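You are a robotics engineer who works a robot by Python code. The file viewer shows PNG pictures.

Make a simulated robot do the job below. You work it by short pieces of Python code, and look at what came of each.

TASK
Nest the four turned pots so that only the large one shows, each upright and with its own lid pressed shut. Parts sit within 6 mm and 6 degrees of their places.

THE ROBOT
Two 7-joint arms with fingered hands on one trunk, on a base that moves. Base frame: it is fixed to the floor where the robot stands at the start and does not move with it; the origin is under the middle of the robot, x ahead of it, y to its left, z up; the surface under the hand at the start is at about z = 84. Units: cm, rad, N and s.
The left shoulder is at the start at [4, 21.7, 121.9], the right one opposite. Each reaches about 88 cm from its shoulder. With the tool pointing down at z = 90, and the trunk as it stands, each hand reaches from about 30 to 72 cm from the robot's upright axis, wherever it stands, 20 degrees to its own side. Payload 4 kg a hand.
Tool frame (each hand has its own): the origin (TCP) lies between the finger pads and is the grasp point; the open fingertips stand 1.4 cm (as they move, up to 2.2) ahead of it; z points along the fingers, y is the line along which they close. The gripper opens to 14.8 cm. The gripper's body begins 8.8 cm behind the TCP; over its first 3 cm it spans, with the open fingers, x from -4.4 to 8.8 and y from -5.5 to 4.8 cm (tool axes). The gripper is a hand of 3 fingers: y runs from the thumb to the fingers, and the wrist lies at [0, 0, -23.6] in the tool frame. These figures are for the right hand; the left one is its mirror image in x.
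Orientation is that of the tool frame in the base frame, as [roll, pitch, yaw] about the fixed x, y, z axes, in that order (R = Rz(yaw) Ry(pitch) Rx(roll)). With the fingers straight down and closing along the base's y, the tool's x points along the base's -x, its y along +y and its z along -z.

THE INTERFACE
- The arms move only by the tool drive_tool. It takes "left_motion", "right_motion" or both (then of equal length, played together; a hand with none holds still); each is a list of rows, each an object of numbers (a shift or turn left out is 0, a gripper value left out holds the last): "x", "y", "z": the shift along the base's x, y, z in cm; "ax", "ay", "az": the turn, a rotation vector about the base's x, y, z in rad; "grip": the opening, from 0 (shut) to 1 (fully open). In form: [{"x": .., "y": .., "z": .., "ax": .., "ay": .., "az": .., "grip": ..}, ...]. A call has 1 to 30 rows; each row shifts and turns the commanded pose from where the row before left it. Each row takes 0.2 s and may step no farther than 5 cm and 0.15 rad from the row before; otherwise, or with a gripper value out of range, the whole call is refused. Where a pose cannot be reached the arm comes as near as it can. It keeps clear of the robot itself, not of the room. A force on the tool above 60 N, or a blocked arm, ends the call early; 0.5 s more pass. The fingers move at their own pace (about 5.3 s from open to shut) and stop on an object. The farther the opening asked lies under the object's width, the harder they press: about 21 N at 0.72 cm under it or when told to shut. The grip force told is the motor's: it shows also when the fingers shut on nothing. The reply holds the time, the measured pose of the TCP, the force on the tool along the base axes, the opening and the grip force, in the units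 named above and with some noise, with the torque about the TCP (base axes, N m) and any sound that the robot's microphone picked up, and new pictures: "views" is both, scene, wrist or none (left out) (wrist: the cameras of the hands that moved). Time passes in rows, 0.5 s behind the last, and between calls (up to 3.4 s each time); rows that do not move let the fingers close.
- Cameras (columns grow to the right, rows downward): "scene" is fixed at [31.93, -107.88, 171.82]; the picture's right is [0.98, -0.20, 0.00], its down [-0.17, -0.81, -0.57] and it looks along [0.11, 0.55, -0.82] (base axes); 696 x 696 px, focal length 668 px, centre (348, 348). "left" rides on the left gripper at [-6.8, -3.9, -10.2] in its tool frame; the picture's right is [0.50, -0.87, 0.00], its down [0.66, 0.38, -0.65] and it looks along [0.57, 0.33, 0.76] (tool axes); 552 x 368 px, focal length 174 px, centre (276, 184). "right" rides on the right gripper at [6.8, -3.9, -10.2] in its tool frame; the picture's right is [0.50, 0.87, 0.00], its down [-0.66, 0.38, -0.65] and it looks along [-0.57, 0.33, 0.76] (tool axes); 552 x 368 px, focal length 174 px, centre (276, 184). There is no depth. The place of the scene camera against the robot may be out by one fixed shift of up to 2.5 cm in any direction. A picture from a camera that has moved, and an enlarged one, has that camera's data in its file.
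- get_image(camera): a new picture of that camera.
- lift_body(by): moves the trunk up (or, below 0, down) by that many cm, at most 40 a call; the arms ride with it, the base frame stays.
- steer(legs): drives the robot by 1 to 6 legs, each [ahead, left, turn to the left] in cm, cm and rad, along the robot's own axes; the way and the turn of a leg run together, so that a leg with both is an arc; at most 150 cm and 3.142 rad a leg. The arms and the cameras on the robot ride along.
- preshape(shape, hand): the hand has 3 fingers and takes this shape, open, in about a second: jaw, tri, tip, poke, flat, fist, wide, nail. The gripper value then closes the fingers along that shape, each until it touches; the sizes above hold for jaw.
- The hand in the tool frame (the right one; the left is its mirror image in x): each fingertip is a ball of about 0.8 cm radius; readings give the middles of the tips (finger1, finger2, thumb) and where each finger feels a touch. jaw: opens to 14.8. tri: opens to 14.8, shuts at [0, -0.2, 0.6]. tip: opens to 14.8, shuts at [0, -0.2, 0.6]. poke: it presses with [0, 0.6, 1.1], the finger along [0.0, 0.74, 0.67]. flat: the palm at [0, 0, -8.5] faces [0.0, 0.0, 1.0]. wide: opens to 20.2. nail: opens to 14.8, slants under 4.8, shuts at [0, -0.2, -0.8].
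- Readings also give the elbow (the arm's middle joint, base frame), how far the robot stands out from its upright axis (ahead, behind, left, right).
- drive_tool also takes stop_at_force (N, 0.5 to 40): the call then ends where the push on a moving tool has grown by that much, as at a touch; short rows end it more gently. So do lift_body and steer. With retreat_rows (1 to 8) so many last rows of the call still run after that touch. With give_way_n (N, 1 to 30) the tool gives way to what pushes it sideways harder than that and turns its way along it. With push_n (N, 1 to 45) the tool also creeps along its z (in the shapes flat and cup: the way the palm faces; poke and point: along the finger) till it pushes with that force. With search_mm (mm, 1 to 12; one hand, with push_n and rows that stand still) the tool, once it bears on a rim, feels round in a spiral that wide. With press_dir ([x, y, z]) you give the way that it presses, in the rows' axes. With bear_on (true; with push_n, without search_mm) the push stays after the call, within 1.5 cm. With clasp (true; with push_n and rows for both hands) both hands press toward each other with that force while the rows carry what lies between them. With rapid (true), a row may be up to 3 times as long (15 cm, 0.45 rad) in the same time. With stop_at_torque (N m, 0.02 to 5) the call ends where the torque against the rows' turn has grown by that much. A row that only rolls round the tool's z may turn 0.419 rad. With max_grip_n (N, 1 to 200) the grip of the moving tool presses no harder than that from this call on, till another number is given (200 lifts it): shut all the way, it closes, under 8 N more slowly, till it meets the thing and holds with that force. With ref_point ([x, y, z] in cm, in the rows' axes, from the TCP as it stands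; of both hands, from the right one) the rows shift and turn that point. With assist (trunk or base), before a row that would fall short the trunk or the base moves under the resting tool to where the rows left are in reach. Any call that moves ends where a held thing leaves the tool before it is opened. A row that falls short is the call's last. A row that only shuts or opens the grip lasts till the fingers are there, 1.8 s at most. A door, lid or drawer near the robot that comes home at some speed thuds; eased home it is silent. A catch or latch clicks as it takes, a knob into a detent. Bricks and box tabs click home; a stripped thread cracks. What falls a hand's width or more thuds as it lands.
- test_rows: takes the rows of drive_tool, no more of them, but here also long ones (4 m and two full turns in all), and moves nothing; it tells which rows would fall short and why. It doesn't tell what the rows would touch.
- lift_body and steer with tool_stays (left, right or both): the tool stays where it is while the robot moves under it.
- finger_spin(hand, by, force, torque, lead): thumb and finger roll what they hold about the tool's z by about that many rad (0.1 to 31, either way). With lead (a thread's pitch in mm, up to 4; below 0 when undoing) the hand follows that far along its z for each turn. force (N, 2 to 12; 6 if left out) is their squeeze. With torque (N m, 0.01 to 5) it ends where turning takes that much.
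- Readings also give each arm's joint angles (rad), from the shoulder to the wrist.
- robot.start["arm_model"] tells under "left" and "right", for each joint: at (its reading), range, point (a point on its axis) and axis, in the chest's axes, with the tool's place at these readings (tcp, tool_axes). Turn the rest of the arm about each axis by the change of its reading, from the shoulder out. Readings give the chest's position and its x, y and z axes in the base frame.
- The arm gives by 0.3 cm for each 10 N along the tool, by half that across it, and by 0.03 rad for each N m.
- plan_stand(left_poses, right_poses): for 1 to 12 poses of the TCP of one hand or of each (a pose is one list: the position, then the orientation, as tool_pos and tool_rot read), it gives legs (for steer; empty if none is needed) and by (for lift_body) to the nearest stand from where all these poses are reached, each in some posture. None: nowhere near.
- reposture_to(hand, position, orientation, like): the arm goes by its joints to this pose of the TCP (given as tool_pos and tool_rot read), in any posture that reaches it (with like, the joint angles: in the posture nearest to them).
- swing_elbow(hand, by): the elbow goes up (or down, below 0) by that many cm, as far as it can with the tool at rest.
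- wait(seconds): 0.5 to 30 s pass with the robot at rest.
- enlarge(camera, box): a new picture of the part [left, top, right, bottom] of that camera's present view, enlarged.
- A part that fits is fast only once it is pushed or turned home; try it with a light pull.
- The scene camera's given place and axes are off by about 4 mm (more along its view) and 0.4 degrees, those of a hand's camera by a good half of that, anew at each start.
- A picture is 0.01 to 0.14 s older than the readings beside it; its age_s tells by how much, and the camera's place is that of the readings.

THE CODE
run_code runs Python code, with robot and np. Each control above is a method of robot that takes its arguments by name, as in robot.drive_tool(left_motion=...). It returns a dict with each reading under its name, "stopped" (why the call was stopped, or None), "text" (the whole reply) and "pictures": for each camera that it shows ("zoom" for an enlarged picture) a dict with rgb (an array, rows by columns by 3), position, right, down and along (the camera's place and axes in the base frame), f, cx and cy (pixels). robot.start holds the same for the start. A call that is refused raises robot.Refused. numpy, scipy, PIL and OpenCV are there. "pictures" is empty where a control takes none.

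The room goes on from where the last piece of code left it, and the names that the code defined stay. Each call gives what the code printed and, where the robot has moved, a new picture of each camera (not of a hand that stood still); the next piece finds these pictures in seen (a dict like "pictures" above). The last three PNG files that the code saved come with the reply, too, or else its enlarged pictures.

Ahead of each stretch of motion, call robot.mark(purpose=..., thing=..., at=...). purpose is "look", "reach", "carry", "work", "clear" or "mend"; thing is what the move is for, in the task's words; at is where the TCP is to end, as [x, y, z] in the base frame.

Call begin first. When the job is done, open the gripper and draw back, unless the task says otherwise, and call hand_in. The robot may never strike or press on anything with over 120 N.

Request:
begin()

```text
The code runs in /workdir/runs/start0.
t: 0.0
left_tool_pos: [45.21, -0.21, 109.51]
left_tool_rot: [3.139, -0.002, -3.14]
left_wrist_force: [0.5, 0.3, -0.6]
left_wrist_torque: [0.0, 0.0, 0.01]
left_grip_width: 14.77
left_gripper_force: 0.0
left_shape: jaw
left_fingertips: [[-7.04, 4.08, 0.61], [7.05, 4.13, 0.59], [0.02, -8.26, 0.56]]
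left_joint angles: [1.778, 0.234, -1.48, 1.693, -2.054, 2.072, -0.792]
left_elbow: [39.48, 27.02, 129.67]
right_tool_pos: [32.37, -48.33, 120.68]
right_tool_rot: [3.136, 0.0, 3.14]
right_wrist_force: [-0.7, -0.6, 0.1]
right_wrist_torque: [-0.02, -0.05, 0.02]
right_grip_width: 14.81
right_gripper_force: 0.0
right_shape: jaw
right_fingertips: [[7.1, 4.14, 0.53], [-7.07, 4.04, 0.52], [0.06, -8.22, 0.64]]
right_joint angles: [0.115, 2.042, 0.171, 1.831, -1.761, 2.112, 1.159]
right_elbow: [5.02, -54.03, 139.23]
trunk travel left (down, up): [-38.9, 11.6]
robot x, y, heading: [0.51, -0.07, 0.002]
stands out: [54.7, 27.6, 32.7, 61.8]
chest position: [0.4, -0.18, 121.87]
chest axes: [[1.0, 0.0, -0.0036], [0.0, 1.0, 0.002], [0.0036, -0.002, 1.0]]
at 0 s; pictures: scene, right, left
```

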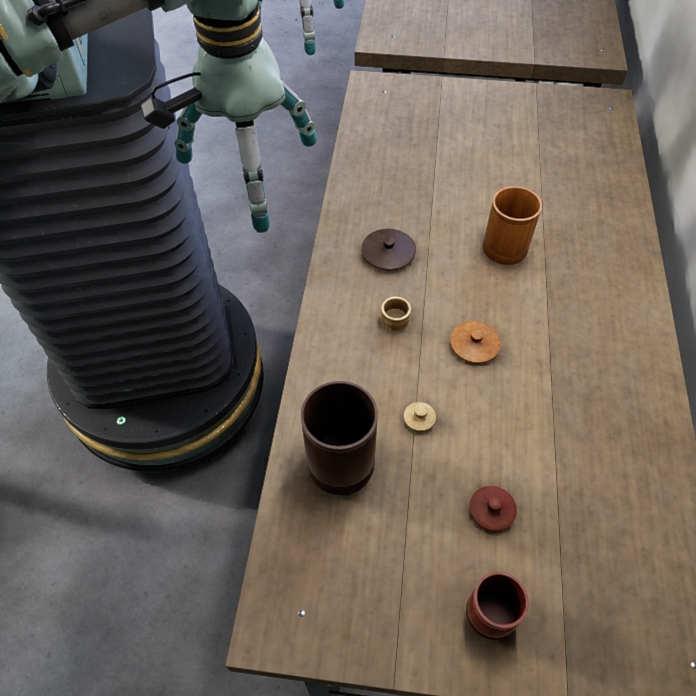

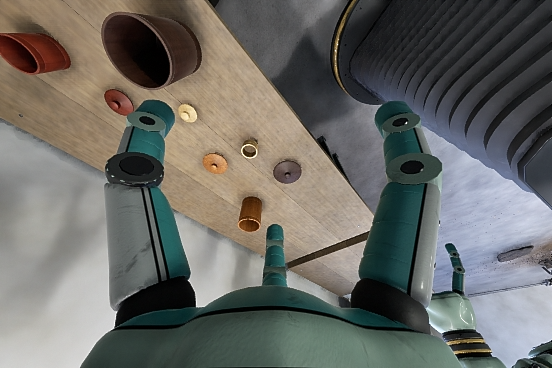

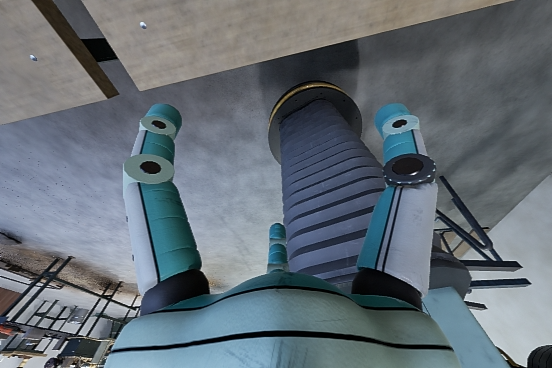

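```python
import pickle, json
from PIL import Image
print(robot.start.keys())
for k,v in robot.start['pictures'].items():
    print(k,{a:(b if a!='rgb' else b.shape) for a,b in v.items()})
print(robot.start['arm_model'])
Z={}
def zoom(cam,box,name):
    r=robot.enlarge(camera=cam,box=box)
    p=r['pictures']['zoom']; Z[name]=p
    Image.fromarray(p['rgb']).save(name+'.png')
    print(name,{a:(b if a!='rgb' else b.shape) for a,b in p.items()})
    return p
zoom('scene',[280,370,420,510],'zA');
zoom('scene',[340,210,520,390],'zB');
zoom('scene',[410,470,590,650],'zC');
```

```text
dict_keys(['stopped', 'text', 't', 'left_tool_pos', 'left_tool_rot', 'left_wrist_force', 'left_wrist_torque', 'left_grip_width', 'left_gripper_force', 'left_shape', 'left_fingertips', 'left_joint angles', 'left_elbow', 'right_tool_pos', 'right_tool_rot', 'right_wrist_force', 'right_wrist_torque', 'right_grip_width', 'right_gripper_force', 'right_shape', 'right_fingertips', 'right_joint angles', 'right_elbow', 'trunk travel left (down, up)', 'robot x, y, heading', 'stands out', 'chest position', 'chest axes', 'pictures', 'arm_model'])
scene {'position': array([  31.93, -107.88,  171.82]), 'right': array([ 0.9795, -0.2014,  0.    ]), 'down': array([-0.1661, -0.808 , -0.5653]), 'along': array([ 0.1139,  0.5537, -0.8249]), 'f': 668.2, 'cx': 348.0, 'cy': 348.0, 'age_s': 0.062, 'rgb': (696, 696, 3)}
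right {'position': array([ 25.52, -52.21, 130.79]), 'right': array([-0.496 ,  0.8683,  0.0041]), 'down': array([0.6573, 0.3722, 0.6553]), 'along': array([ 0.5675,  0.3276, -0.7553]), 'f': 174.0, 'cx': 276.0, 'cy': 184.0, 'age_s': 0.042, 'rgb': (368, 552, 3)}
left {'position': array([ 52.06,  -4.03, 119.69]), 'right': array([-5.003e-01, -8.659e-01,  7.000e-04]), 'down': array([-0.6541,  0.3784,  0.655 ]), 'along': array([-0.5674,  0.3271, -0.7557]), 'f': 174.0, 'cx': 276.0, 'cy': 184.0, 'age_s': 0.044, 'rgb': (368, 552, 3)}
{'left': {'at': [1.77919, 0.2344, -1.48021, 1.69262, -2.05478, 2.07118, -0.7922], 'range': [[-1.15192, 2.96706], [-0.40143, 2.56563], [-2.56563, 2.56563], [0.03491, 2.51327], [-2.86234, 2.86234], [-2.86234, 2.86234], [-3.00197, 3.00197]], 'point': [[3.56, 14.88, 0.07], [3.56, 21.89, 0.05], [13.98, 24.44, 2.29], [38.91, 27.48, 7.93], [42.63, 19.02, 9.59], [44.33, 0.33, 11.73], [44.36, 0.32, 6.23]], 'axis': [[0.0, -1.0, 0.002], [-0.2104, 0.0019, 0.9776], [-0.9509, -0.2326, -0.2042], [0.2301, -0.0899, -0.969], [-0.09, 0.9895, -0.1132], [0.605, 0.6179, 0.5021], [-0.0063, 0.003, 1.0]], 'slides': [False, False, False, False, False, False, False], 'tcp': [44.47, 0.26, -11.84], 'tool_axes': [[-1.0, 0.0001, -0.0063], [0.0001, 1.0, -0.003], [0.0063, -0.003, -1.0]]}, 'right': {'at': [0.11484, 2.04134, 0.17139, 1.8305, -1.76191, 2.11202, 1.1596], 'range': [[-1.15192, 2.96706], [-0.40143, 2.56563], [-2.56563, 2.56563], [0.03491, 2.51327], [-2.86234, 2.86234], [-2.86234, 2.86234], [-3.00197, 3.00197]], 'point': [[3.56, -14.4, 0.12], [3.56, -21.42, 0.14], [2.97, -31.17, 5.09], [4.49, -53.7, 17.45], [13.45, -53.53, 20.23], [31.24, -47.79, 22.92], [31.28, -47.79, 17.42]], 'axis': [[0.0, -1.0, 0.002], [-0.993, -0.0002, -0.1183], [-0.0536, -0.8904, 0.452], [-0.2732, 0.4485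, 0.851], [0.942, 0.3039, 0.1422], [0.3504, 0.7928, -0.4986], [0.0068, -0.001, -1.0]], 'slides': [False, False, False, False, False, False, False], 'tcp': [31.4, -47.81, -0.65], 'tool_axes': [[-1.0, 0.0012, -0.0068], [0.0012, 1.0, -0.001], [0.0068, -0.001, -1.0]]}}
zA {'position': array([  31.93, -107.88,  171.82]), 'right': array([ 0.9795, -0.2014,  0.    ]), 'down': array([-0.1661, -0.808 , -0.5653]), 'along': array([ 0.1139,  0.5537, -0.8249]), 'f': 3322.1, 'cx': 338.1, 'cy': -109.4, 'age_s': 0.062, 'rgb': (696, 696, 3)}
zB {'position': array([  31.93, -107.88,  171.82]), 'right': array([ 0.9795, -0.2014,  0.    ]), 'down': array([-0.1661, -0.808 , -0.5653]), 'along': array([ 0.1139,  0.5537, -0.8249]), 'f': 2583.9, 'cx': 30.9, 'cy': 533.6, 'age_s': 0.062, 'rgb': (696, 696, 3)}
zC {'position': array([  31.93, -107.88,  171.82]), 'right': array([ 0.9795, -0.2014,  0.    ]), 'down': array([-0.1661, -0.808 , -0.5653]), 'along': array([ 0.1139,  0.5537, -0.8249]), 'f': 2583.9, 'cx': -239.7, 'cy': -471.7, 'age_s': 0.062, 'rgb': (696, 696, 3)}
at 0 s; pictures: zA.png, zB.png, zC.png
```

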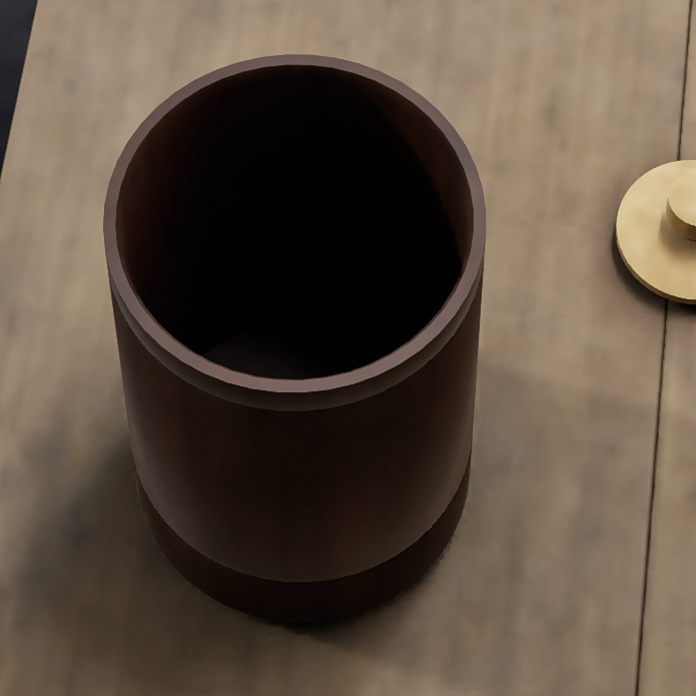

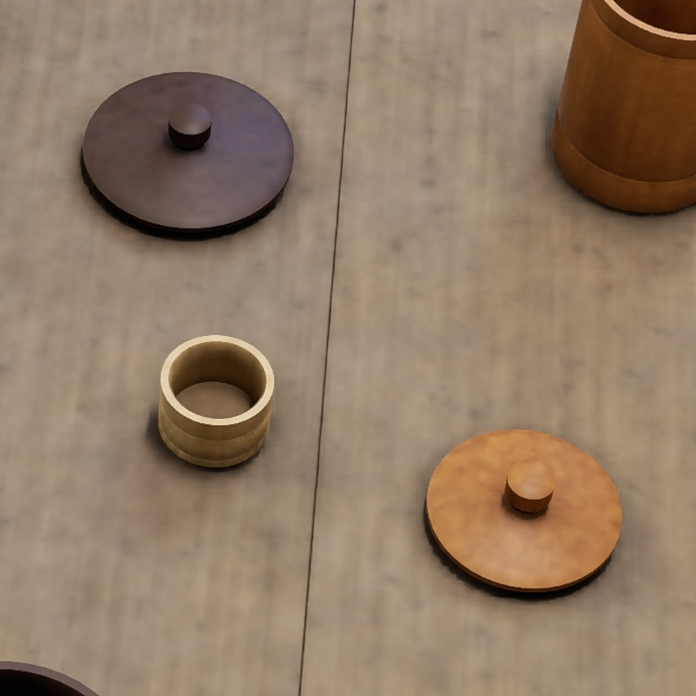

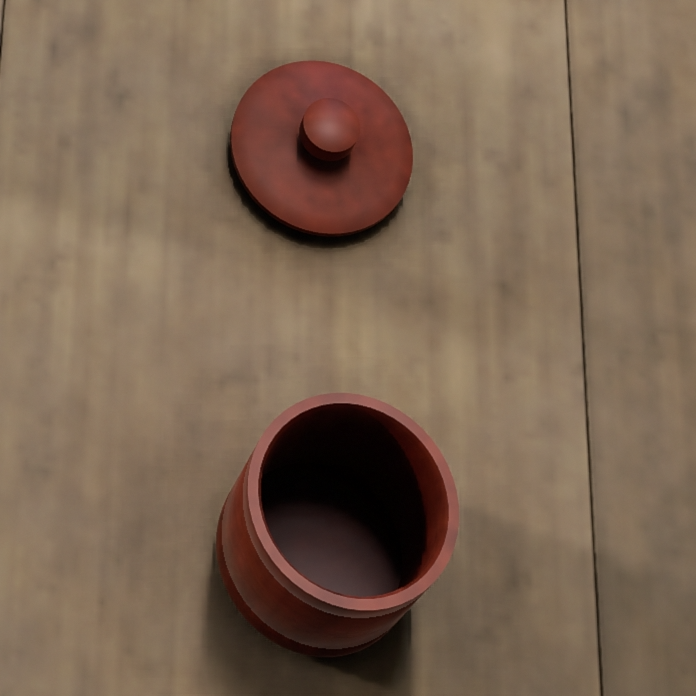

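```python
zoom('scene',[455,170,571,286],'s_p2');
zoom('scene',[338,255,454,371],'s_p4');
zoom('scene',[362,358,478,474],'s_l4');
```

```text
s_p2 {'position': array([  31.93, -107.88,  171.82]), 'right': array([ 0.9795, -0.2014,  0.    ]), 'down': array([-0.1661, -0.808 , -0.5653]), 'along': array([ 0.1139,  0.5537, -0.8249]), 'f': 4009.5, 'cx': -642.0, 'cy': 1068.0, 'age_s': 0.062, 'rgb': (696, 696, 3)}
s_p4 {'position': array([  31.93, -107.88,  171.82]), 'right': array([ 0.9795, -0.2014,  0.    ]), 'down': array([-0.1661, -0.808 , -0.5653]), 'along': array([ 0.1139,  0.5537, -0.8249]), 'f': 4009.5, 'cx': 60.0, 'cy': 558.0, 'age_s': 0.062, 'rgb': (696, 696, 3)}
s_l4 {'position': array([  31.93, -107.88,  171.82]), 'right': array([ 0.9795, -0.2014,  0.    ]), 'down': array([-0.1661, -0.808 , -0.5653]), 'along': array([ 0.1139,  0.5537, -0.8249]), 'f': 4009.5, 'cx': -84.0, 'cy': -60.0, 'age_s': 0.062, 'rgb': (696, 696, 3)}
at 0 s; pictures: s_p2.png, s_p4.png, s_l4.png
```

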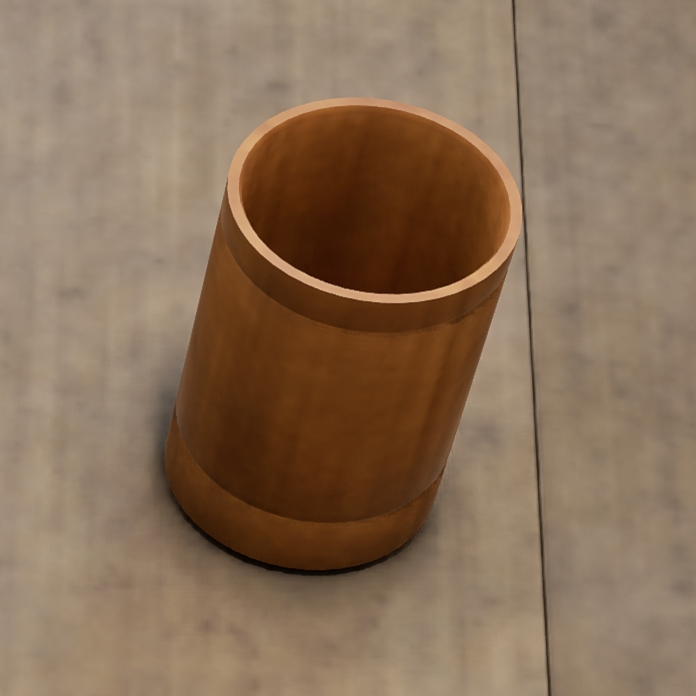

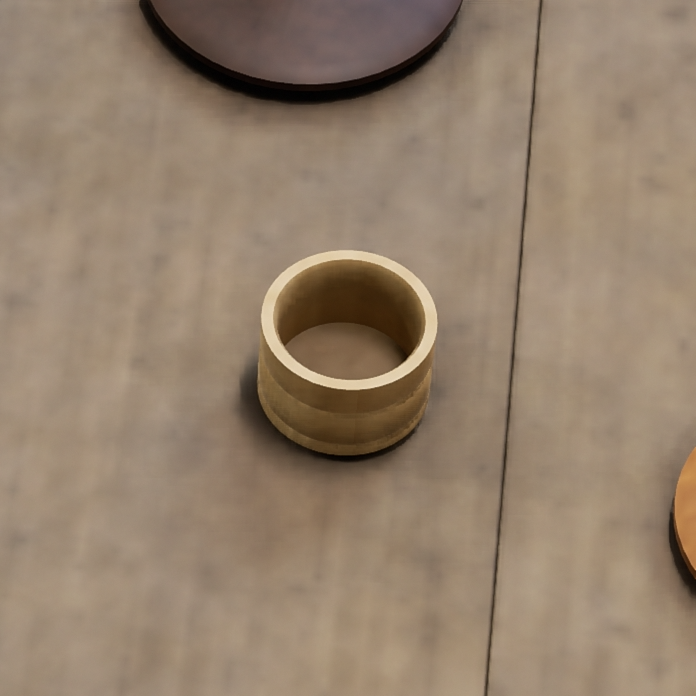

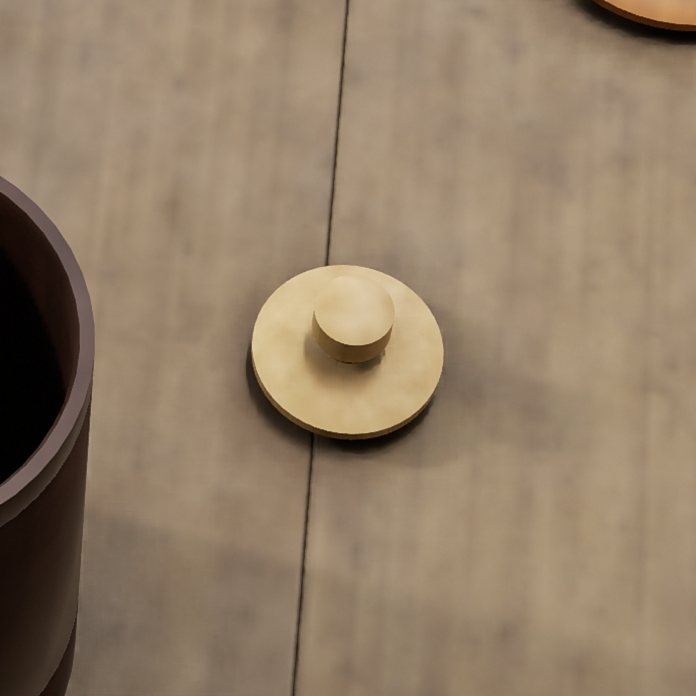

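```python
zoom('right',[0,0,210,140],'r_A');
zoom('right',[185,125,320,240],'r_B');
zoom('right',[90,70,215,145],'r_C');
```

```text
r_A {'position': array([ 25.52, -52.21, 130.79]), 'right': array([-0.496 ,  0.8683,  0.0041]), 'down': array([0.6573, 0.3722, 0.6553]), 'along': array([ 0.5675,  0.3276, -0.7553]), 'f': 457.4, 'cx': 725.5, 'cy': 483.7, 'age_s': 0.042, 'rgb': (368, 552, 3)}
r_B {'position': array([ 25.52, -52.21, 130.79]), 'right': array([-0.496 ,  0.8683,  0.0041]), 'down': array([0.6573, 0.3722, 0.6553]), 'along': array([ 0.5675,  0.3276, -0.7553]), 'f': 556.9, 'cx': 351.2, 'cy': 188.8, 'age_s': 0.042, 'rgb': (368, 552, 3)}
r_C {'position': array([ 25.52, -52.21, 130.79]), 'right': array([-0.496 ,  0.8683,  0.0041]), 'down': array([0.6573, 0.3722, 0.6553]), 'along': array([ 0.5675,  0.3276, -0.7553]), 'f': 768.5, 'cx': 821.4, 'cy': 521.8, 'age_s': 0.042, 'rgb': (368, 552, 3)}
at 0 s; pictures: r_A.png, r_B.png, r_C.png
```

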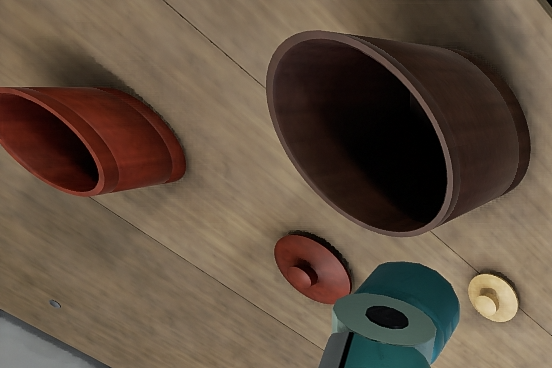

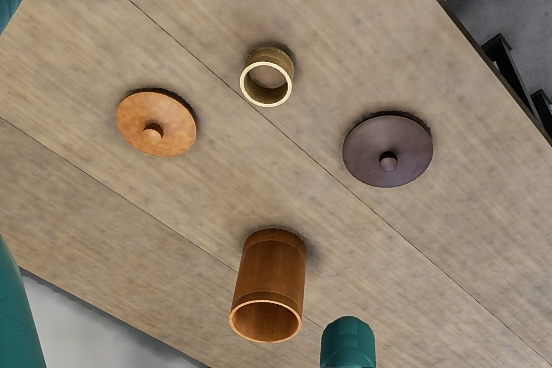

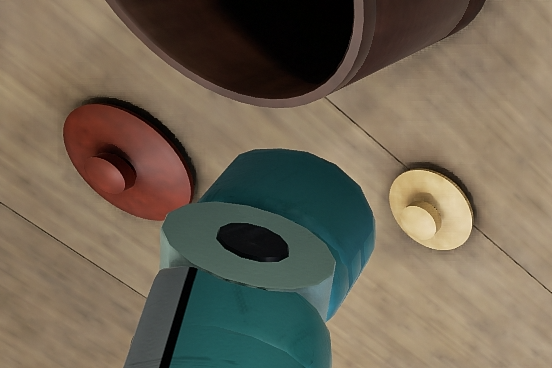

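```python
from scipy.optimize import least_squares
from scipy.spatial.transform import Rotation as Ro
import cv2
def ray(p,u,v):
    d=np.array(p['along'])+np.array(p['right'])*(u-p['cx'])/p['f']+np.array(p['down'])*(v-p['cy'])/p['f']
    return np.array(p['position'],float),d/np.linalg.norm(d)
def onz(p,u,v,z):
    o,d=ray(p,u,v); return o+d*(z-o[2])/d[2]
def proj(p,X):
    X=np.atleast_2d(X)-np.array(p['position'])
    a=X@np.array(p['along'])
    return np.stack([p['cx']+p['f']*(X@np.array(p['right']))/a,p['cy']+p['f']*(X@np.array(p['down']))/a],-1)
def tri(*obs):
    A=np.zeros((3,3));b=np.zeros(3);rs=[]
    for p,u,v in obs:
        o,d=ray(p,u,v);M=np.eye(3)-np.outer(d,d);A+=M;b+=M@o;rs.append((o,M))
    X=np.linalg.solve(A,b)
    return X.round(2),[ (M@(X-o)).round(2) for o,M in rs]
print('P1 rim',tri((Z['zA'],295,223),(Z['r_A'],362,133)))
print('P2 rim',tri((Z['s_p2'],375,200),(Z['r_B'],265.5,321.5)))
print('P4 rim',tri((Z['s_p4'],349,320),(Z['r_B'],266,85)))
print('L1 knob',tri((Z['zB'],190,118),(Z['r_B'],389,165)))
print('L2 knob',tri((Z['zB'],530,479),(Z['r_B'],150,138)))
print('L3 knob',tri((Z['zC'],331,125),(Z['r_C'],105,175)))
print('L4 knob',tri((Z['s_l4'],354,310),(Z['r_C'],419,222)))
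print('L1 disc',tri((Z['zB'],188,150),(Z['r_B'],388,151)))
print('L2 disc',tri((Z['zB'],524,508),(Z['r_B'],156,124)))
print('L3 disc',tri((Z['zC'],322,147),(Z['r_C'],128,163)))
print('L4 disc',tri((Z['s_l4'],348,349),(Z['r_C'],431,210)))
```

```text
P1 rim (array([ 38.12, -68.67,  98.54]), [array([-0.82, -0.21, -0.19]), array([0.82, 0.21, 0.19])])
P2 rim (array([ 75.15, -34.32,  94.45]), [array([-0.3 , -0.47, -0.62]), array([0.3 , 0.47, 0.62])])
P4 rim (array([ 52.12, -45.63,  87.17]), [array([-0.52, -0.3 , -0.35]), array([0.52, 0.3 , 0.35])])
L1 knob (array([ 54.7 , -30.78,  86.7 ]), [array([-0.42, -0.35, -0.44]), array([0.42, 0.35, 0.44])])
L2 knob (array([ 63.29, -52.95,  86.91]), [array([-0.51, -0.35, -0.42]), array([0.51, 0.35, 0.42])])
L3 knob (array([ 57.24, -79.43,  86.45]), [array([-0.68, -0.28, -0.3 ]), array([0.68, 0.28, 0.3 ])])
L4 knob (array([ 51.2 , -63.89,  86.63]), [array([-0.63, -0.26, -0.29]), array([0.63, 0.26, 0.29])])
L1 disc (array([ 54.63, -30.82,  84.58]), [array([-0.49, -0.39, -0.48]), array([0.49, 0.39, 0.48])])
L2 disc (array([ 63.31, -52.94,  84.69]), [array([-0.61, -0.4 , -0.48]), array([0.61, 0.4 , 0.48])])
L3 disc (array([ 57.23, -79.48,  84.48]), [array([-0.72, -0.28, -0.31]), array([0.72, 0.28, 0.31])])
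L4 disc (array([ 51.2 , -63.93,  84.74]), [array([-0.65, -0.26, -0.28]), array([0.65, 0.26, 0.28])])
at 0 s; pictures: none, as the robot has not moved
```

```python
def toolT(r,h):
    return Ro.from_euler('xyz',r[h+'_tool_rot']).as_matrix(),np.array(r[h+'_tool_pos'])
def tips(r,h):
    R,t=toolT(r,h); return np.array(r[h+'_fingertips'])@R.T+t
from PIL import ImageDraw
def overlay(p,pts=(),circs=(),name='ov',scale=1,gamma=1.0,crop=None):
    a=p['rgb']
    if gamma!=1: a=(255*(a/255.)**gamma).astype(np.uint8)
    im=Image.fromarray(a)
    if scale!=1: im=im.resize((int(im.width*scale),int(im.height*scale)),Image.BICUBIC)
    d=ImageDraw.Draw(im)
    for X in pts:
        u,v=(proj(p,X)[0])*scale
        d.line([u-5,v,u+5,v],fill=(255,0,0));d.line([u,v-5,u,v+5],fill=(255,0,0))
    for c in circs:
        th=np.linspace(0,2*np.pi,60)
        P=np.stack([c[0]+c[3]*np.cos(th),c[1]+c[3]*np.sin(th),c[2]+0*th],1)
        for u,v in proj(p,P)*scale: d.ellipse([u-.7,v-.7,u+.7,v+.7],fill=(0,255,0))
    if crop: im=im.crop([int(c*scale) for c in crop])
    im.save(name+'.png')
p=zoom('scene',[165,100,325,260],'s_rh'); overlay(p,tips(robot.start,'right'),name='o1')
p=zoom('scene',[260,0,376,116],'s_lh'); overlay(p,tips(robot.start,'left'),name='o2')
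overlay(robot.start['pictures']['right'],tips(robot.start,'right'),name='o3',scale=2)
print(tips(robot.start,'right'),tips(robot.start,'left'))
print(proj(Z['s_rh'],tips(robot.start,'right')),proj(Z['s_lh'],tips(robot.start,'left')))
overlay(Z['s_rh'],tips(robot.start,'right'),name='o1')
```

```text
s_rh {'position': array([  31.93, -107.88,  171.82]), 'right': array([ 0.9795, -0.2014,  0.    ]), 'down': array([-0.1661, -0.808 , -0.5653]), 'along': array([ 0.1139,  0.5537, -0.8249]), 'f': 2906.9, 'cx': 796.0, 'cy': 1078.8, 'age_s': 0.062, 'rgb': (696, 696, 3)}
s_lh {'position': array([  31.93, -107.88,  171.82]), 'right': array([ 0.9795, -0.2014,  0.    ]), 'down': array([-0.1661, -0.808 , -0.5653]), 'along': array([ 0.1139,  0.5537, -0.8249]), 'f': 4009.5, 'cx': 528.0, 'cy': 2088.0, 'age_s': 0.062, 'rgb': (696, 696, 3)}
[[ 25.27660721 -44.17579807 120.17316175]
 [ 39.44642988 -44.2984202  120.18260233]
 [ 32.29691437 -56.54618619 119.99403864]] [[ 52.24227763   3.88277297 108.89650127]
 [ 38.15228439   3.91028052 108.94481078]
 [ 45.2019902   -8.46854359 108.92862775]]
[[ 66.73607385 280.74914524]
 [594.84520132 212.83912037]
 [388.66994229 579.13150522]] [[437.757006    81.30119604]
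 [-47.1179548  132.97426033]
 [268.37032848 350.99420655]]
at 0 s; pictures: o2.png, o3.png, o1.png
```

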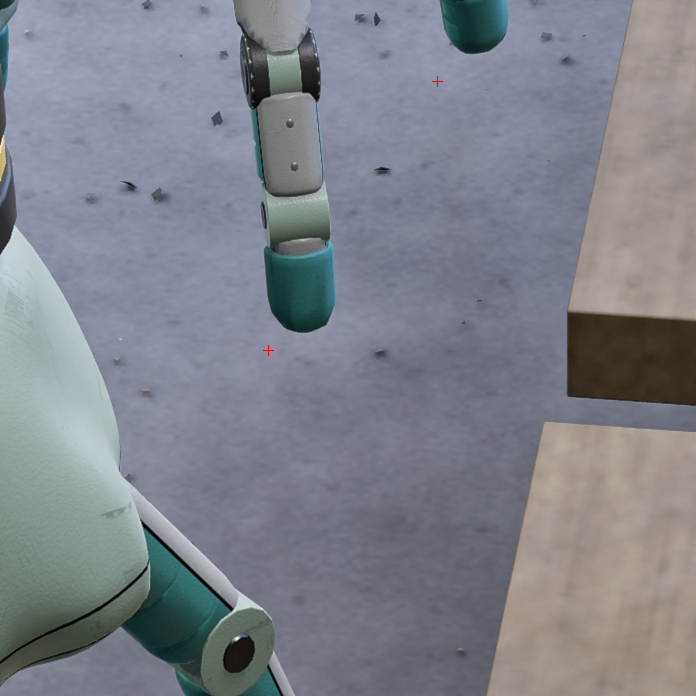

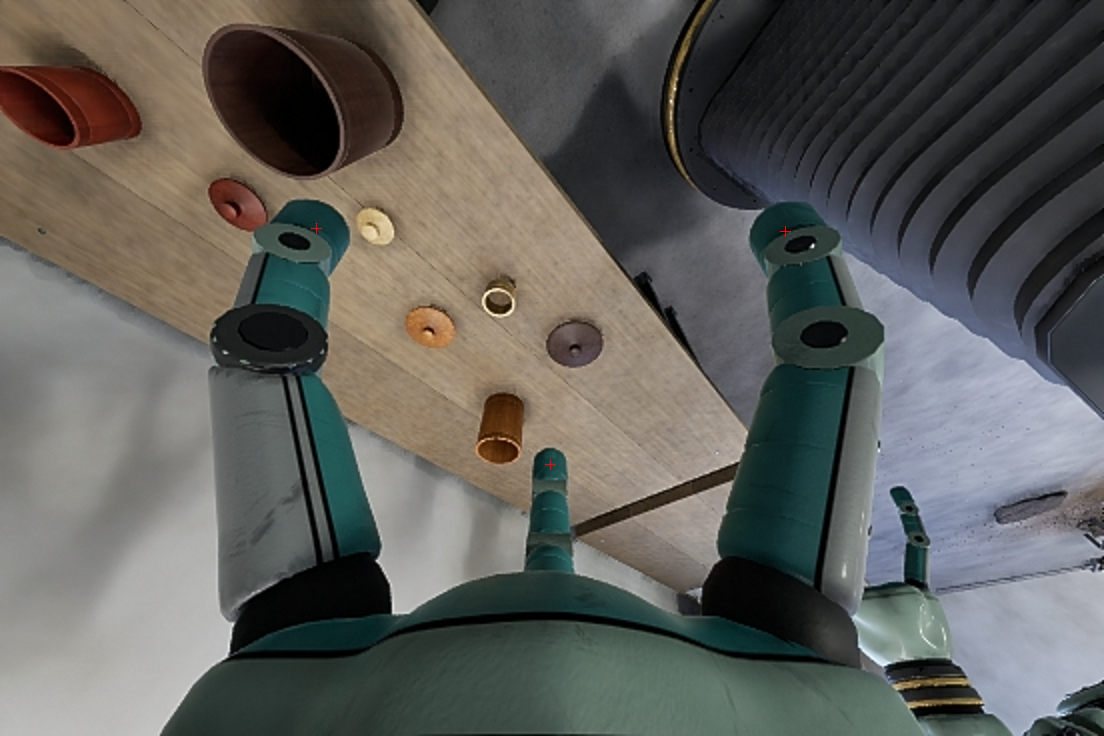

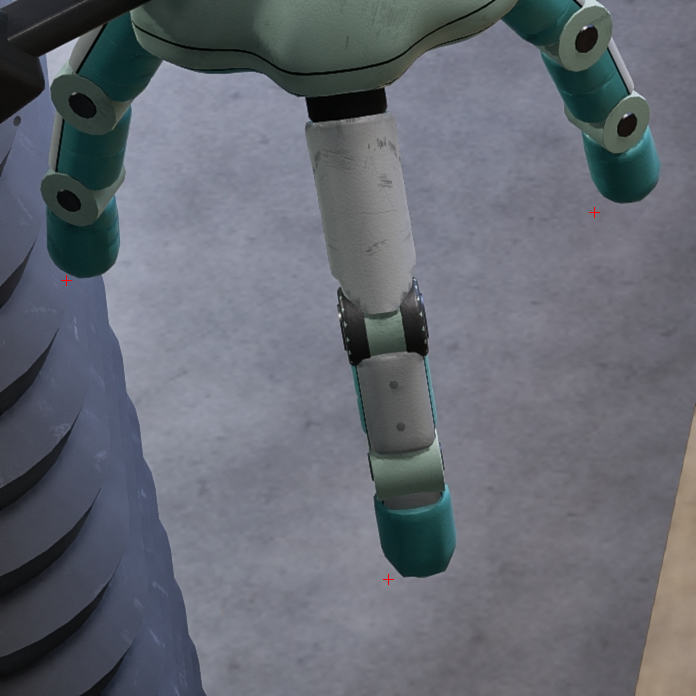

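```python
from scipy.ndimage import map_coordinates, gaussian_filter
def circ3(c,th): return np.stack([c[0]+c[3]*np.cos(th),c[1]+c[3]*np.sin(th),c[2]+0*th],1)
def fit_on_z(p,uv,z):
    P=np.array([onz(p,u,v,z) for u,v in uv])[:,:2]
    c0=P.mean(0); r0=np.linalg.norm(P-c0,axis=1).mean()
    s=least_squares(lambda q:np.linalg.norm(P-q[:2],axis=1)-q[2],[*c0,r0],loss='soft_l1',f_scale=0.02)
    return np.array([s.x[0],s.x[1],z,s.x[2]]),s.fun
def edges(p,c,w=4,n=90,arc=None,thr=4):
    img=np.stack([gaussian_filter(np.sqrt(p['rgb'][...,k].astype(float)/255)*255,0.8) for k in range(3)],0)
    th=np.linspace(0,2*np.pi,n,endpoint=False) if arc is None else np.linspace(*np.radians(arc),n)
    a=proj(p,circ3(c,th)); b=proj(p,circ3(c,th+0.01)); t=b-a; t/=np.linalg.norm(t,axis=1)[:,None]
    nn=np.stack([t[:,1],-t[:,0]],1); s=np.arange(-w,w+.01,0.25); out=[]
    H,W=img.shape[1:]
    for q,m in zip(a,nn):
        if not(w<q[0]<W-w and w<q[1]<H-w): continue
        L=q+s[:,None]*m
        val=np.stack([map_coordinates(img[k],[L[:,1]-.5,L[:,0]-.5],order=1) for k in range(3)],0)
        g=np.linalg.norm(np.gradient(val,axis=1),axis=0)*4
        g=gaussian_filter(g,2)
        i=g.argmax()
        if g[i]>thr and 0<i<len(s)-1: out.append(L[i])
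    return np.array(out)
def refine(p,uv,z,w=4,arc=None,n=90):
    c,_=fit_on_z(p,uv,z)
    for ww in (w,max(2,w*.6)):
        e=edges(p,c,ww,n,arc); c,res=fit_on_z(p,e,z)
    k=np.abs(res)<max(3*np.median(np.abs(res))*1.48,0.01)
    return c,e[k],np.std(res[k])
init={
 ('P1o','zA'):([(104,222),(487,222),(297,54),(290,392)],98.5),
 ('P1i','zA'):([(117,222),(474,222),(297,65),(290,379)],98.5),
 ('P1o','r_A'):([(266,88),(315,30),(453,185),(405,237),(415,78),(310,188)],98.5),
 ('P1i','r_A'):([(274,92),(318,38),(446,185),(403,231),(411,85),(313,182)],98.5),
 ('P2o','s_p2'):([(227,187),(522,213),(355,97),(395,303)],94.5),
 ('P2i','s_p2'):([(239,187),(511,213),(357,105),(393,294)],94.5),
 ('P2o','r_B'):([(229,320),(302,323),(265,299.5),(265,343)],94.5),
 ('P3o','zC'):([(247,485),(459,517),(340,393),(365,611)],91),
 ('P3i','zC'):([(260,487),(447,517),(341,404),(364,598)],91),
 ('P3o','r_A'):([(10,92),(105,178),(85,196),(65,122),(25,168),(0,141)],91),
 ('P4o','s_p4'):([(261,317),(438,322),(348,250),(350,390)],87.2),
 ('P4i','s_p4'):([(273,317),(425,322),(348,259),(350,380)],87.2),
 ('P4o','r_B'):([(240,85),(292,85),(266,62),(266,107)],87.2),
 ('P4i','r_B'):([(244,85),(288,85),(266,66),(266,103)],87.2),
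 ('L1','zB'):([(83,150),(294,150),(188,72),(188,228)],84.6),
 ('L1','r_B'):([(343,153),(433,149),(388,115),(388,187)],84.6),
 ('L2','zB'):([(427,503),(622,515),(518,430),(530,587)],84.6),
 ('L2','r_B'):([(116,118),(197,131),(150,92),(163,157)],84.6),
 ('L3','zC'):([(231,138),(413,156),(314,60),(328,234)],84.6),
 ('L3','r_C'):([(63,135),(95,104),(192,195),(165,220),(165,140),(90,187)],84.6),
 ('L4','s_l4'):([(252,345),(444,353),(344,265),(350,434)],84.6),
 ('L4','r_C'):([(389,197),(473,221),(419,169),(443,250)],84.6),
 ('K1','zB'):([(168,119),(211,119),(190,102),(190,136)],86.6),
 ('K2','zB'):([(507,478),(554,481),(529,460),(531,499)],86.6),
 ('K3','zC'):([(303,123),(360,127),(329,98),(333,152)],86.6),
 ('K4','s_l4'):([(313,309),(395,312),(353,275),(355,346)],86.6),
}
E={}
for k,(uv,z) in init.items():
    try:
        c,e,s=refine(Z[k[1]],uv,z,w=3 if k[1][0]!='r' else 2); E[k]=(c,e)
        print(k,c.round(2),len(e),round(s,3))
    except Exception as ex: print(k,ex)
```

```text
('P1o', 'zA') [ 38.99 -68.19  98.5    4.8 ] 88 0.008
('P1i', 'zA') [ 38.99 -68.17  98.5    4.47] 76 0.011
('P1o', 'r_A') [ 37.83 -68.64  98.5    4.68] 86 0.009
('P1i', 'r_A') [ 37.83 -68.65  98.5    4.35] 88 0.015
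('P2o', 's_p2') [ 75.78 -33.24  94.5    4.02] 88 0.012
('P2i', 's_p2') [ 75.78 -33.23  94.5    3.68] 90 0.01
('P2o', 'r_B') [ 74.01 -35.11  94.5    3.84] 32 0.034
('P3o', 'zC') [ 53.45 -91.99  91.     3.16] 88 0.005
('P3i', 'zC') [ 53.45 -92.    91.     2.84] 87 0.005
('P3o', 'r_A') [ 51.83 -91.71  91.     2.93] 60 0.054
('P4o', 's_p4') [ 52.73 -45.07  87.2    2.35] 90 0.006
('P4i', 's_p4') [ 52.73 -45.06  87.2    2.02] 81 0.007
('P4o', 'r_B') [ 51.39 -46.    87.2    2.3 ] 69 0.002
('P4i', 'r_B') [ 51.39 -45.99  87.2    1.96] 60 0.002
('L1', 'zB') [ 55.29 -29.94  84.6    4.81] 88 0.016
('L1', 'r_B') [ 54.14 -31.29  84.6    4.72] 50 0.002
('L2', 'zB') [ 64.15 -52.15  84.6    4.  ] 90 0.01
('L2', 'r_B') [ 62.6  -53.18  84.6    3.91] 88 0.018
('L3', 'zC') [ 58.01 -79.09  84.6    3.17] 87 0.008
('L3', 'r_C') [ 56.35 -79.5   84.6    3.1 ] 81 0.009
('L4', 's_l4') [ 51.94 -63.43  84.6    2.36] 87 0.004
('L4', 'r_C') [ 50.54 -64.12  84.6    2.31] 70 0.006
('K1', 'zB') [ 55.23 -30.    86.6    0.96] 69 0.022
('K2', 'zB') [ 64.12 -52.19  86.6    0.97] 55 0.014
('K3', 'zC') [ 57.98 -79.1   86.6    0.98] 57 0.006
('K4', 's_l4') [ 51.91 -63.47  86.6    0.98] 53 0.004
at 0 s; pictures: none, as the robot has not moved
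```

```python
def camR(p): return np.stack([p['right'],p['down'],p['along']],1).astype(float)
def adj(p,q,local):
    R=camR(p); p2=dict(p)
    p2['position']=np.array(p['position'])+(R@q[:3] if local else q[:3])
    R2=R@Ro.from_rotvec(q[3:6]).as_matrix()
    p2['right'],p2['down'],p2['along']=R2[:,0],R2[:,1],R2[:,2]
    return p2
def onz_v(p,uv,z):
    uv=np.atleast_2d(uv)
    d=np.array(p['along'])+np.outer((uv[:,0]-p['cx'])/p['f'],p['right'])+np.outer((uv[:,1]-p['cy'])/p['f'],p['down'])
    o=np.array(p['position']); return o+d*((z-o[2])/d[:,2])[:,None]
names=['P1','P2','P3','P4','L1','L2','L3','L4']
tipobs=[(Z['s_rh'],tips(robot.start,'right'),[(84,246),(625,171),(418,541)]),(Z['s_lh'],tips(robot.start,'left')[[0,2]],[(476,26),(302,303)])]
def res(x):
    qs,qr=x[:6],x[6:12]; out=[qs[:3]/1.5,qs[3:]/0.005,qr[:3]/0.15,qr[3:]/0.003]
    for i,n in enumerate(names):
        c=x[12+4*i:16+4*i]
        for (k,im),(c0,e) in E.items():
            if k in(n,n+'o'):
                p=adj(Z[im],qr,True) if im[0]=='r' else adj(Z[im],qs,False)
                P=onz_v(p,e,c[2])
                out.append((np.linalg.norm(P[:,:2]-c[:2],axis=1)-c[3])/0.02/np.sqrt(len(e)/6))
    for p,T,uv in tipobs:
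        out.append(((proj(adj(p,qs,False),T)-np.array(uv))/4).ravel())
    return np.concatenate(out)
x0=np.zeros(12).tolist()
for n in names:
    x0+=list([v[0] for k,v in E.items() if k[0] in(n,n+'o')][0])
s=least_squares(res,np.array(x0),loss='soft_l1')
sd=np.sqrt(np.diag(np.linalg.inv(s.jac.T@s.jac)))
np.set_printoptions(suppress=True,linewidth=160)
print(s.x[:12].round(4),sd[:12].round(4),s.cost)
QS,QR=s.x[:6],s.x[6:12]
OB={}
for i,n in enumerate(names): OB[n]=s.x[12+4*i:16+4*i]; print(n,OB[n].round(2),sd[12+4*i:16+4*i].round(2))
print(s.fun[-10:].round(2))
```

```text
[-0.5407  1.1369 -2.3102  0.0011 -0.0044  0.0034  0.059   0.0761 -0.1583 -0.0005 -0.0004 -0.0066] [0.172  0.3912 0.3902 0.0018 0.0018 0.0021 0.1478 0.0889 0.1493 0.0017 0.0017 0.0022] 81.48317089901401
P1 [ 37.79 -68.48  99.15   4.62] [0.11 0.18 0.31 0.04]
P2 [ 72.89 -35.33  95.62   3.83] [0.33 0.28 0.37 0.03]
P3 [ 51.67 -91.32  91.82   3.01] [0.24 0.32 0.38 0.03]
P4 [ 51.01 -46.11  88.09   2.27] [0.16 0.2  0.41 0.02]
L1 [ 53.38 -31.84  85.94   4.61] [0.17 0.29 0.44 0.04]
L2 [ 61.86 -53.14  85.86   3.83] [0.26 0.18 0.43 0.03]
L3 [ 55.95 -78.97  85.84   3.04] [0.25 0.24 0.42 0.03]
L4 [ 50.16 -63.92  85.81   2.26] [0.18 0.18 0.42 0.02]
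[-0.23 -0.87  0.52 -0.05 -0.15  1.21 -0.69  0.15  0.19 -1.04]
at 0 s; pictures: none, as the robot has not moved
```

```python
def cal(p,cam): return adj(p,QS,False) if cam=='scene' else adj(p,QR,True)
def calz(im): return cal(Z[im],'right' if im[0]=='r' else 'scene')
for (k,im),(c0,e) in E.items():
    if k[:2] in OB and k[-1]!='i':
        c=OB[k[:2]];P=onz_v(calz(im),e,c[2]);r=np.linalg.norm(P[:,:2]-c[:2],axis=1)-c[3]
        print(k,im,r.mean().round(3),r.std().round(3))
overlay(calz('r_A'),circs=OB.values(),name='o1',scale=2)
overlay(calz('r_B'),circs=OB.values(),name='o2',scale=2)
```

```text
P1o zA -0.006 0.013
P1o r_A 0.006 0.014
P2o s_p2 -0.001 0.01
P2o r_B -0.001 0.023
P3o zC 0.029 0.015
P3o r_A -0.074 0.096
P4o s_p4 -0.001 0.007
P4o r_B 0.001 0.006
L1 zB 0.006 0.014
L1 r_B -0.006 0.007
L2 zB -0.002 0.01
L2 r_B 0.002 0.019
L3 zC -0.005 0.01
L3 r_C 0.005 0.011
L4 s_l4 -0.001 0.006
L4 r_C 0.001 0.008
at 0 s; pictures: o1.png, o2.png
```

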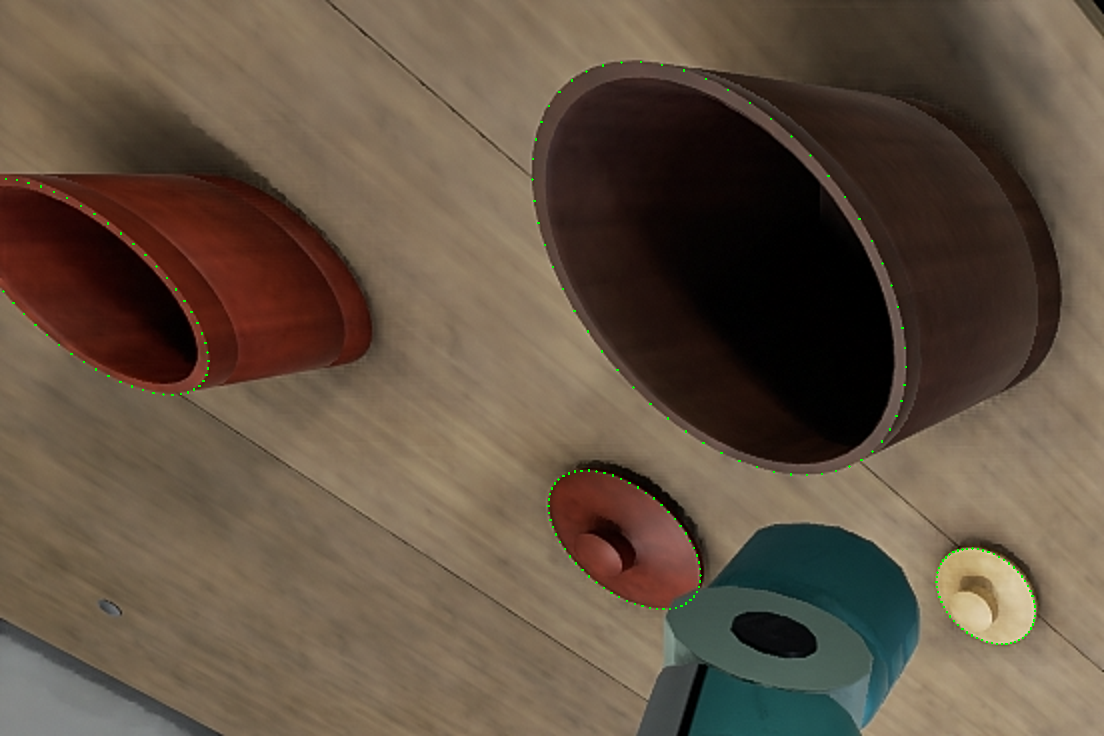

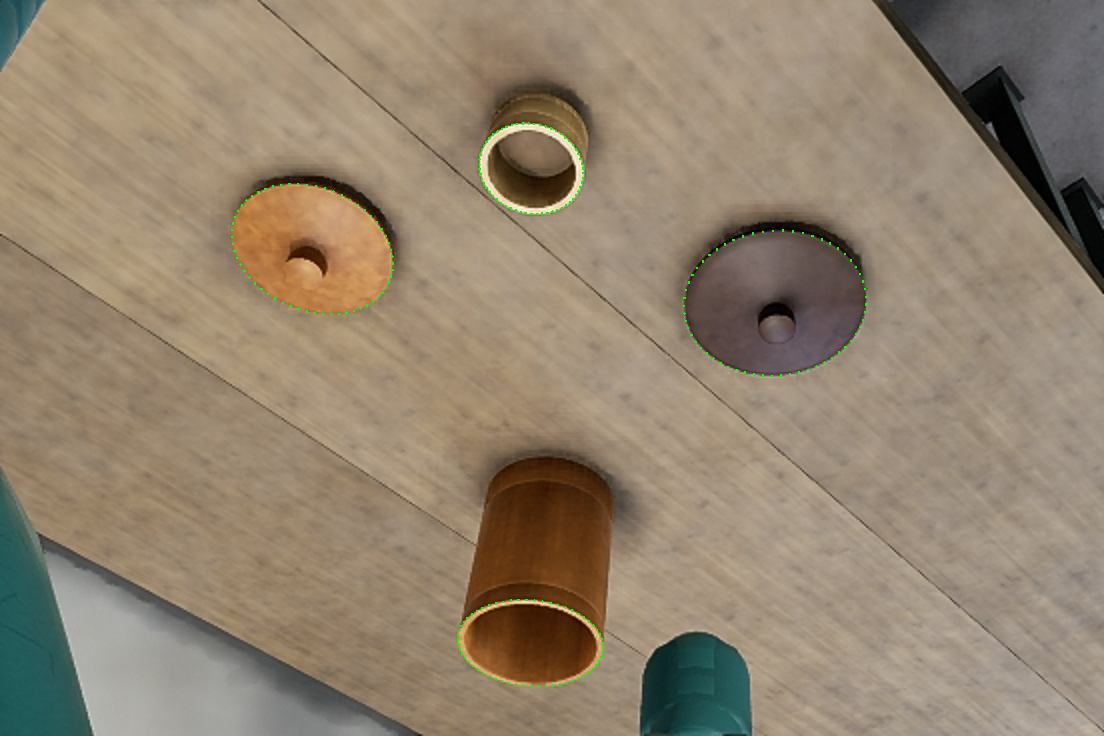

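```python
e=edges(calz('r_A'),OB['P3']+[0,0,0.08,0.03],1.75,90); c,rr=fit_on_z(calz('r_A'),e,OB['P3'][2]); k=np.abs(rr)<0.03
print(c,len(e),k.sum()); E[('P3o','r_A')]=(c,e[k])
s=least_squares(res,s.x,loss='soft_l1'); print(s.x[:12].round(4),s.cost)
QS,QR=s.x[:6],s.x[6:12]
for i,n in enumerate(names): OB[n]=s.x[12+4*i:16+4*i]; print(n,OB[n].round(2))
def z_on_cyl(p,u,v,c,r):
    o,d=ray(p,u,v); a=d[:2]@d[:2]; b=2*d[:2]@(o[:2]-c[:2]); cc=((o[:2]-c[:2])**2).sum()-r*r
    D=np.sqrt(max(b*b-4*a*cc,0)); return np.round([o[2]+d[2]*(-b-D)/2/a,o[2]+d[2]*(-b+D)/2/a],2)
for n,im,uv in [('P4','s_p4',(345,455)),('P2','s_p2',(310,570)),('P1','zA',(303,627)),('P3','zC',(320,657))]:
    print(n,'bottom',z_on_cyl(calz(im),*uv,OB[n],OB[n][3]))
print('P4 floor',z_on_cyl(calz('s_p4'),345,322,OB['P4'],OB['P4'][3]-.32))
for n,im in [('1','zB'),('2','zB'),('3','zC'),('4','s_l4')]:
    e=E[('K'+n,im)][1]; c=OB['L'+n]
    f=least_squares(lambda q:np.linalg.norm(onz_v(calz(im),e,q[0])[:,:2]-c[:2],axis=1)-q[1],[88,1]);print('K',n,f.x.round(2),f.x[0]-c[2])
print('knob4 lower edge',z_on_cyl(calz('s_l4'),352,363,OB['L4'],.94),'disc lower',z_on_cyl(calz('s_l4'),350,439,OB['L4'],OB['L4'][3]))
for nm,b in [('r_l4',[165,98,211,128]),('r_l2',[192,148,238,178]),('r_l3',[96,85,142,116])]:
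    p=robot.enlarge(camera='right',box=b)['pictures']['zoom'];Z[nm]=p;overlay(p,name=nm,gamma=.6,scale=1.5)
```

```text
[ 51.56236416 -91.39864093  91.82243106   3.12726797] 15 13
[-0.4954  0.8038 -1.8319 -0.0011 -0.0051  0.0038  0.0889  0.0499 -0.1095  0.0014  0.0035 -0.007 ] 16.787815768117202
P1 [ 37.84 -68.51  98.75   4.66]
P2 [ 73.37 -34.89  94.96   3.88]
P3 [ 51.88 -91.6   91.19   3.08]
P4 [ 51.18 -45.87  87.43   2.29]
L1 [ 53.61 -31.34  85.14   4.67]
L2 [ 62.19 -52.95  85.12   3.88]
L3 [ 56.23 -79.1   85.13   3.08]
L4 [ 50.34 -63.88  85.14   2.29]
P4 bottom [84.58 78.29]
P2 bottom [84.55 76.54]
P1 bottom [84.28 61.07]
P3 bottom [84.6 67.8]
P4 floor [89.83 84.77]
K 1 [86.99  0.93] 1.8527156037244623
K 2 [87.    0.94] 1.8792207394472626
K 3 [87.03  0.95] 1.8924807952084848
K 4 [87.03  0.95] 1.8891297316199314
knob4 lower edge [86.16 82.8 ] disc lower [84.89 76.37]
at 0 s; pictures: r_l4.png, r_l2.png, r_l3.png
```

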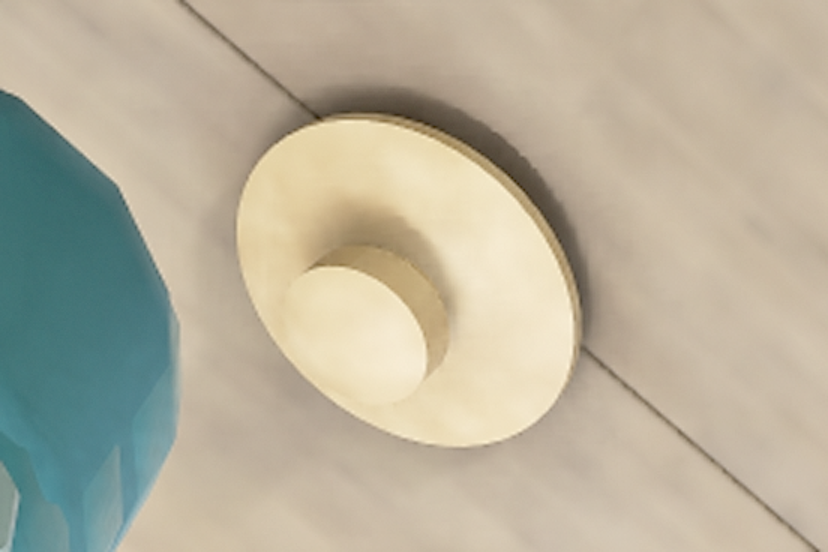

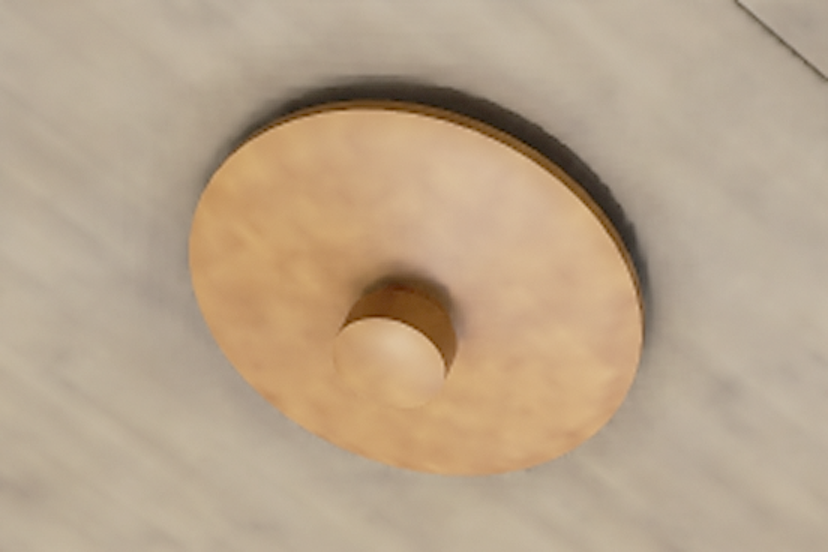

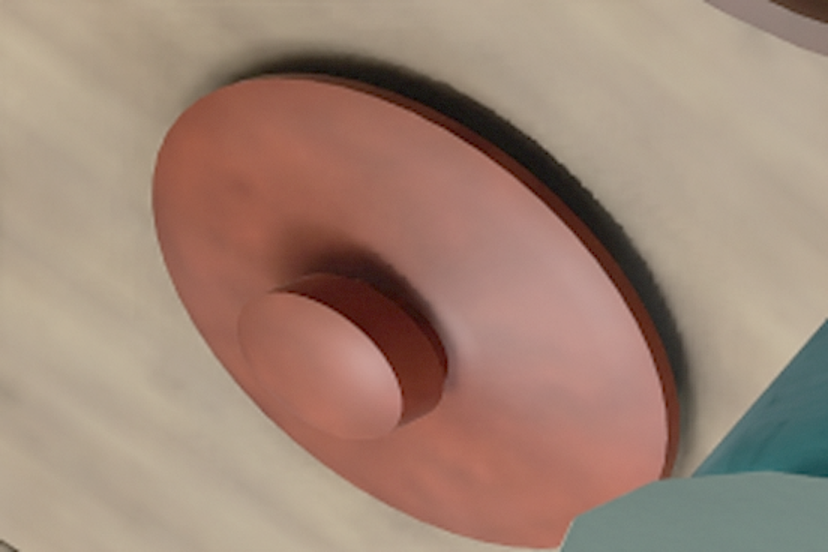

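```python
sc=cal(robot.start['pictures']['scene'],'scene')
for uv in [(350,71),(227,666),(632,90),(695,390),(356,52),(627,69)]: print(uv,onz(sc,*uv,84.3).round(1))
poses=[[*OB[n][:2],z,np.pi,0,np.pi] for n,z in [('L4',87),('P4',90),('P3',90),('P3',100),('P2',94),('P2',108),('P1',97),('P1',114),('L1',87),('L3',87)]]
r=robot.plan_stand(right_poses=poses); print(r if not isinstance(r,dict) else r.get('text'))
overlay(robot.start['pictures']['left'],name='o1',scale=2,gamma=.7)
p=zoom('scene',[0,240,456,696],'s_floor');overlay(p,name='o2',gamma=.7)
```

```text
(350, 71) [57.8 21.6 84.3]
(227, 666) [ 19.7 -90.9  84.3]
(632, 90) [114.4   2.5  84.3]
(695, 390) [ 91.6 -67.6  84.3]
(356, 52) [60.6 28.3 84.3]
(627, 69) [116.6   9.6  84.3]
legs: [[7.5, -30.0, 0.0], [0.0, 0.0, 0.524]]
by: 0.0
s_floor {'position': array([  31.93, -107.88,  171.82]), 'right': array([ 0.9795, -0.2014,  0.    ]), 'down': array([-0.1661, -0.808 , -0.5653]), 'along': array([ 0.1139,  0.5537, -0.8249]), 'f': 1019.9, 'cx': 531.2, 'cy': 164.8, 'age_s': 0.062, 'rgb': (696, 696, 3)}
at 0 s; pictures: scene, o1.png, s_floor.png, o2.png
```

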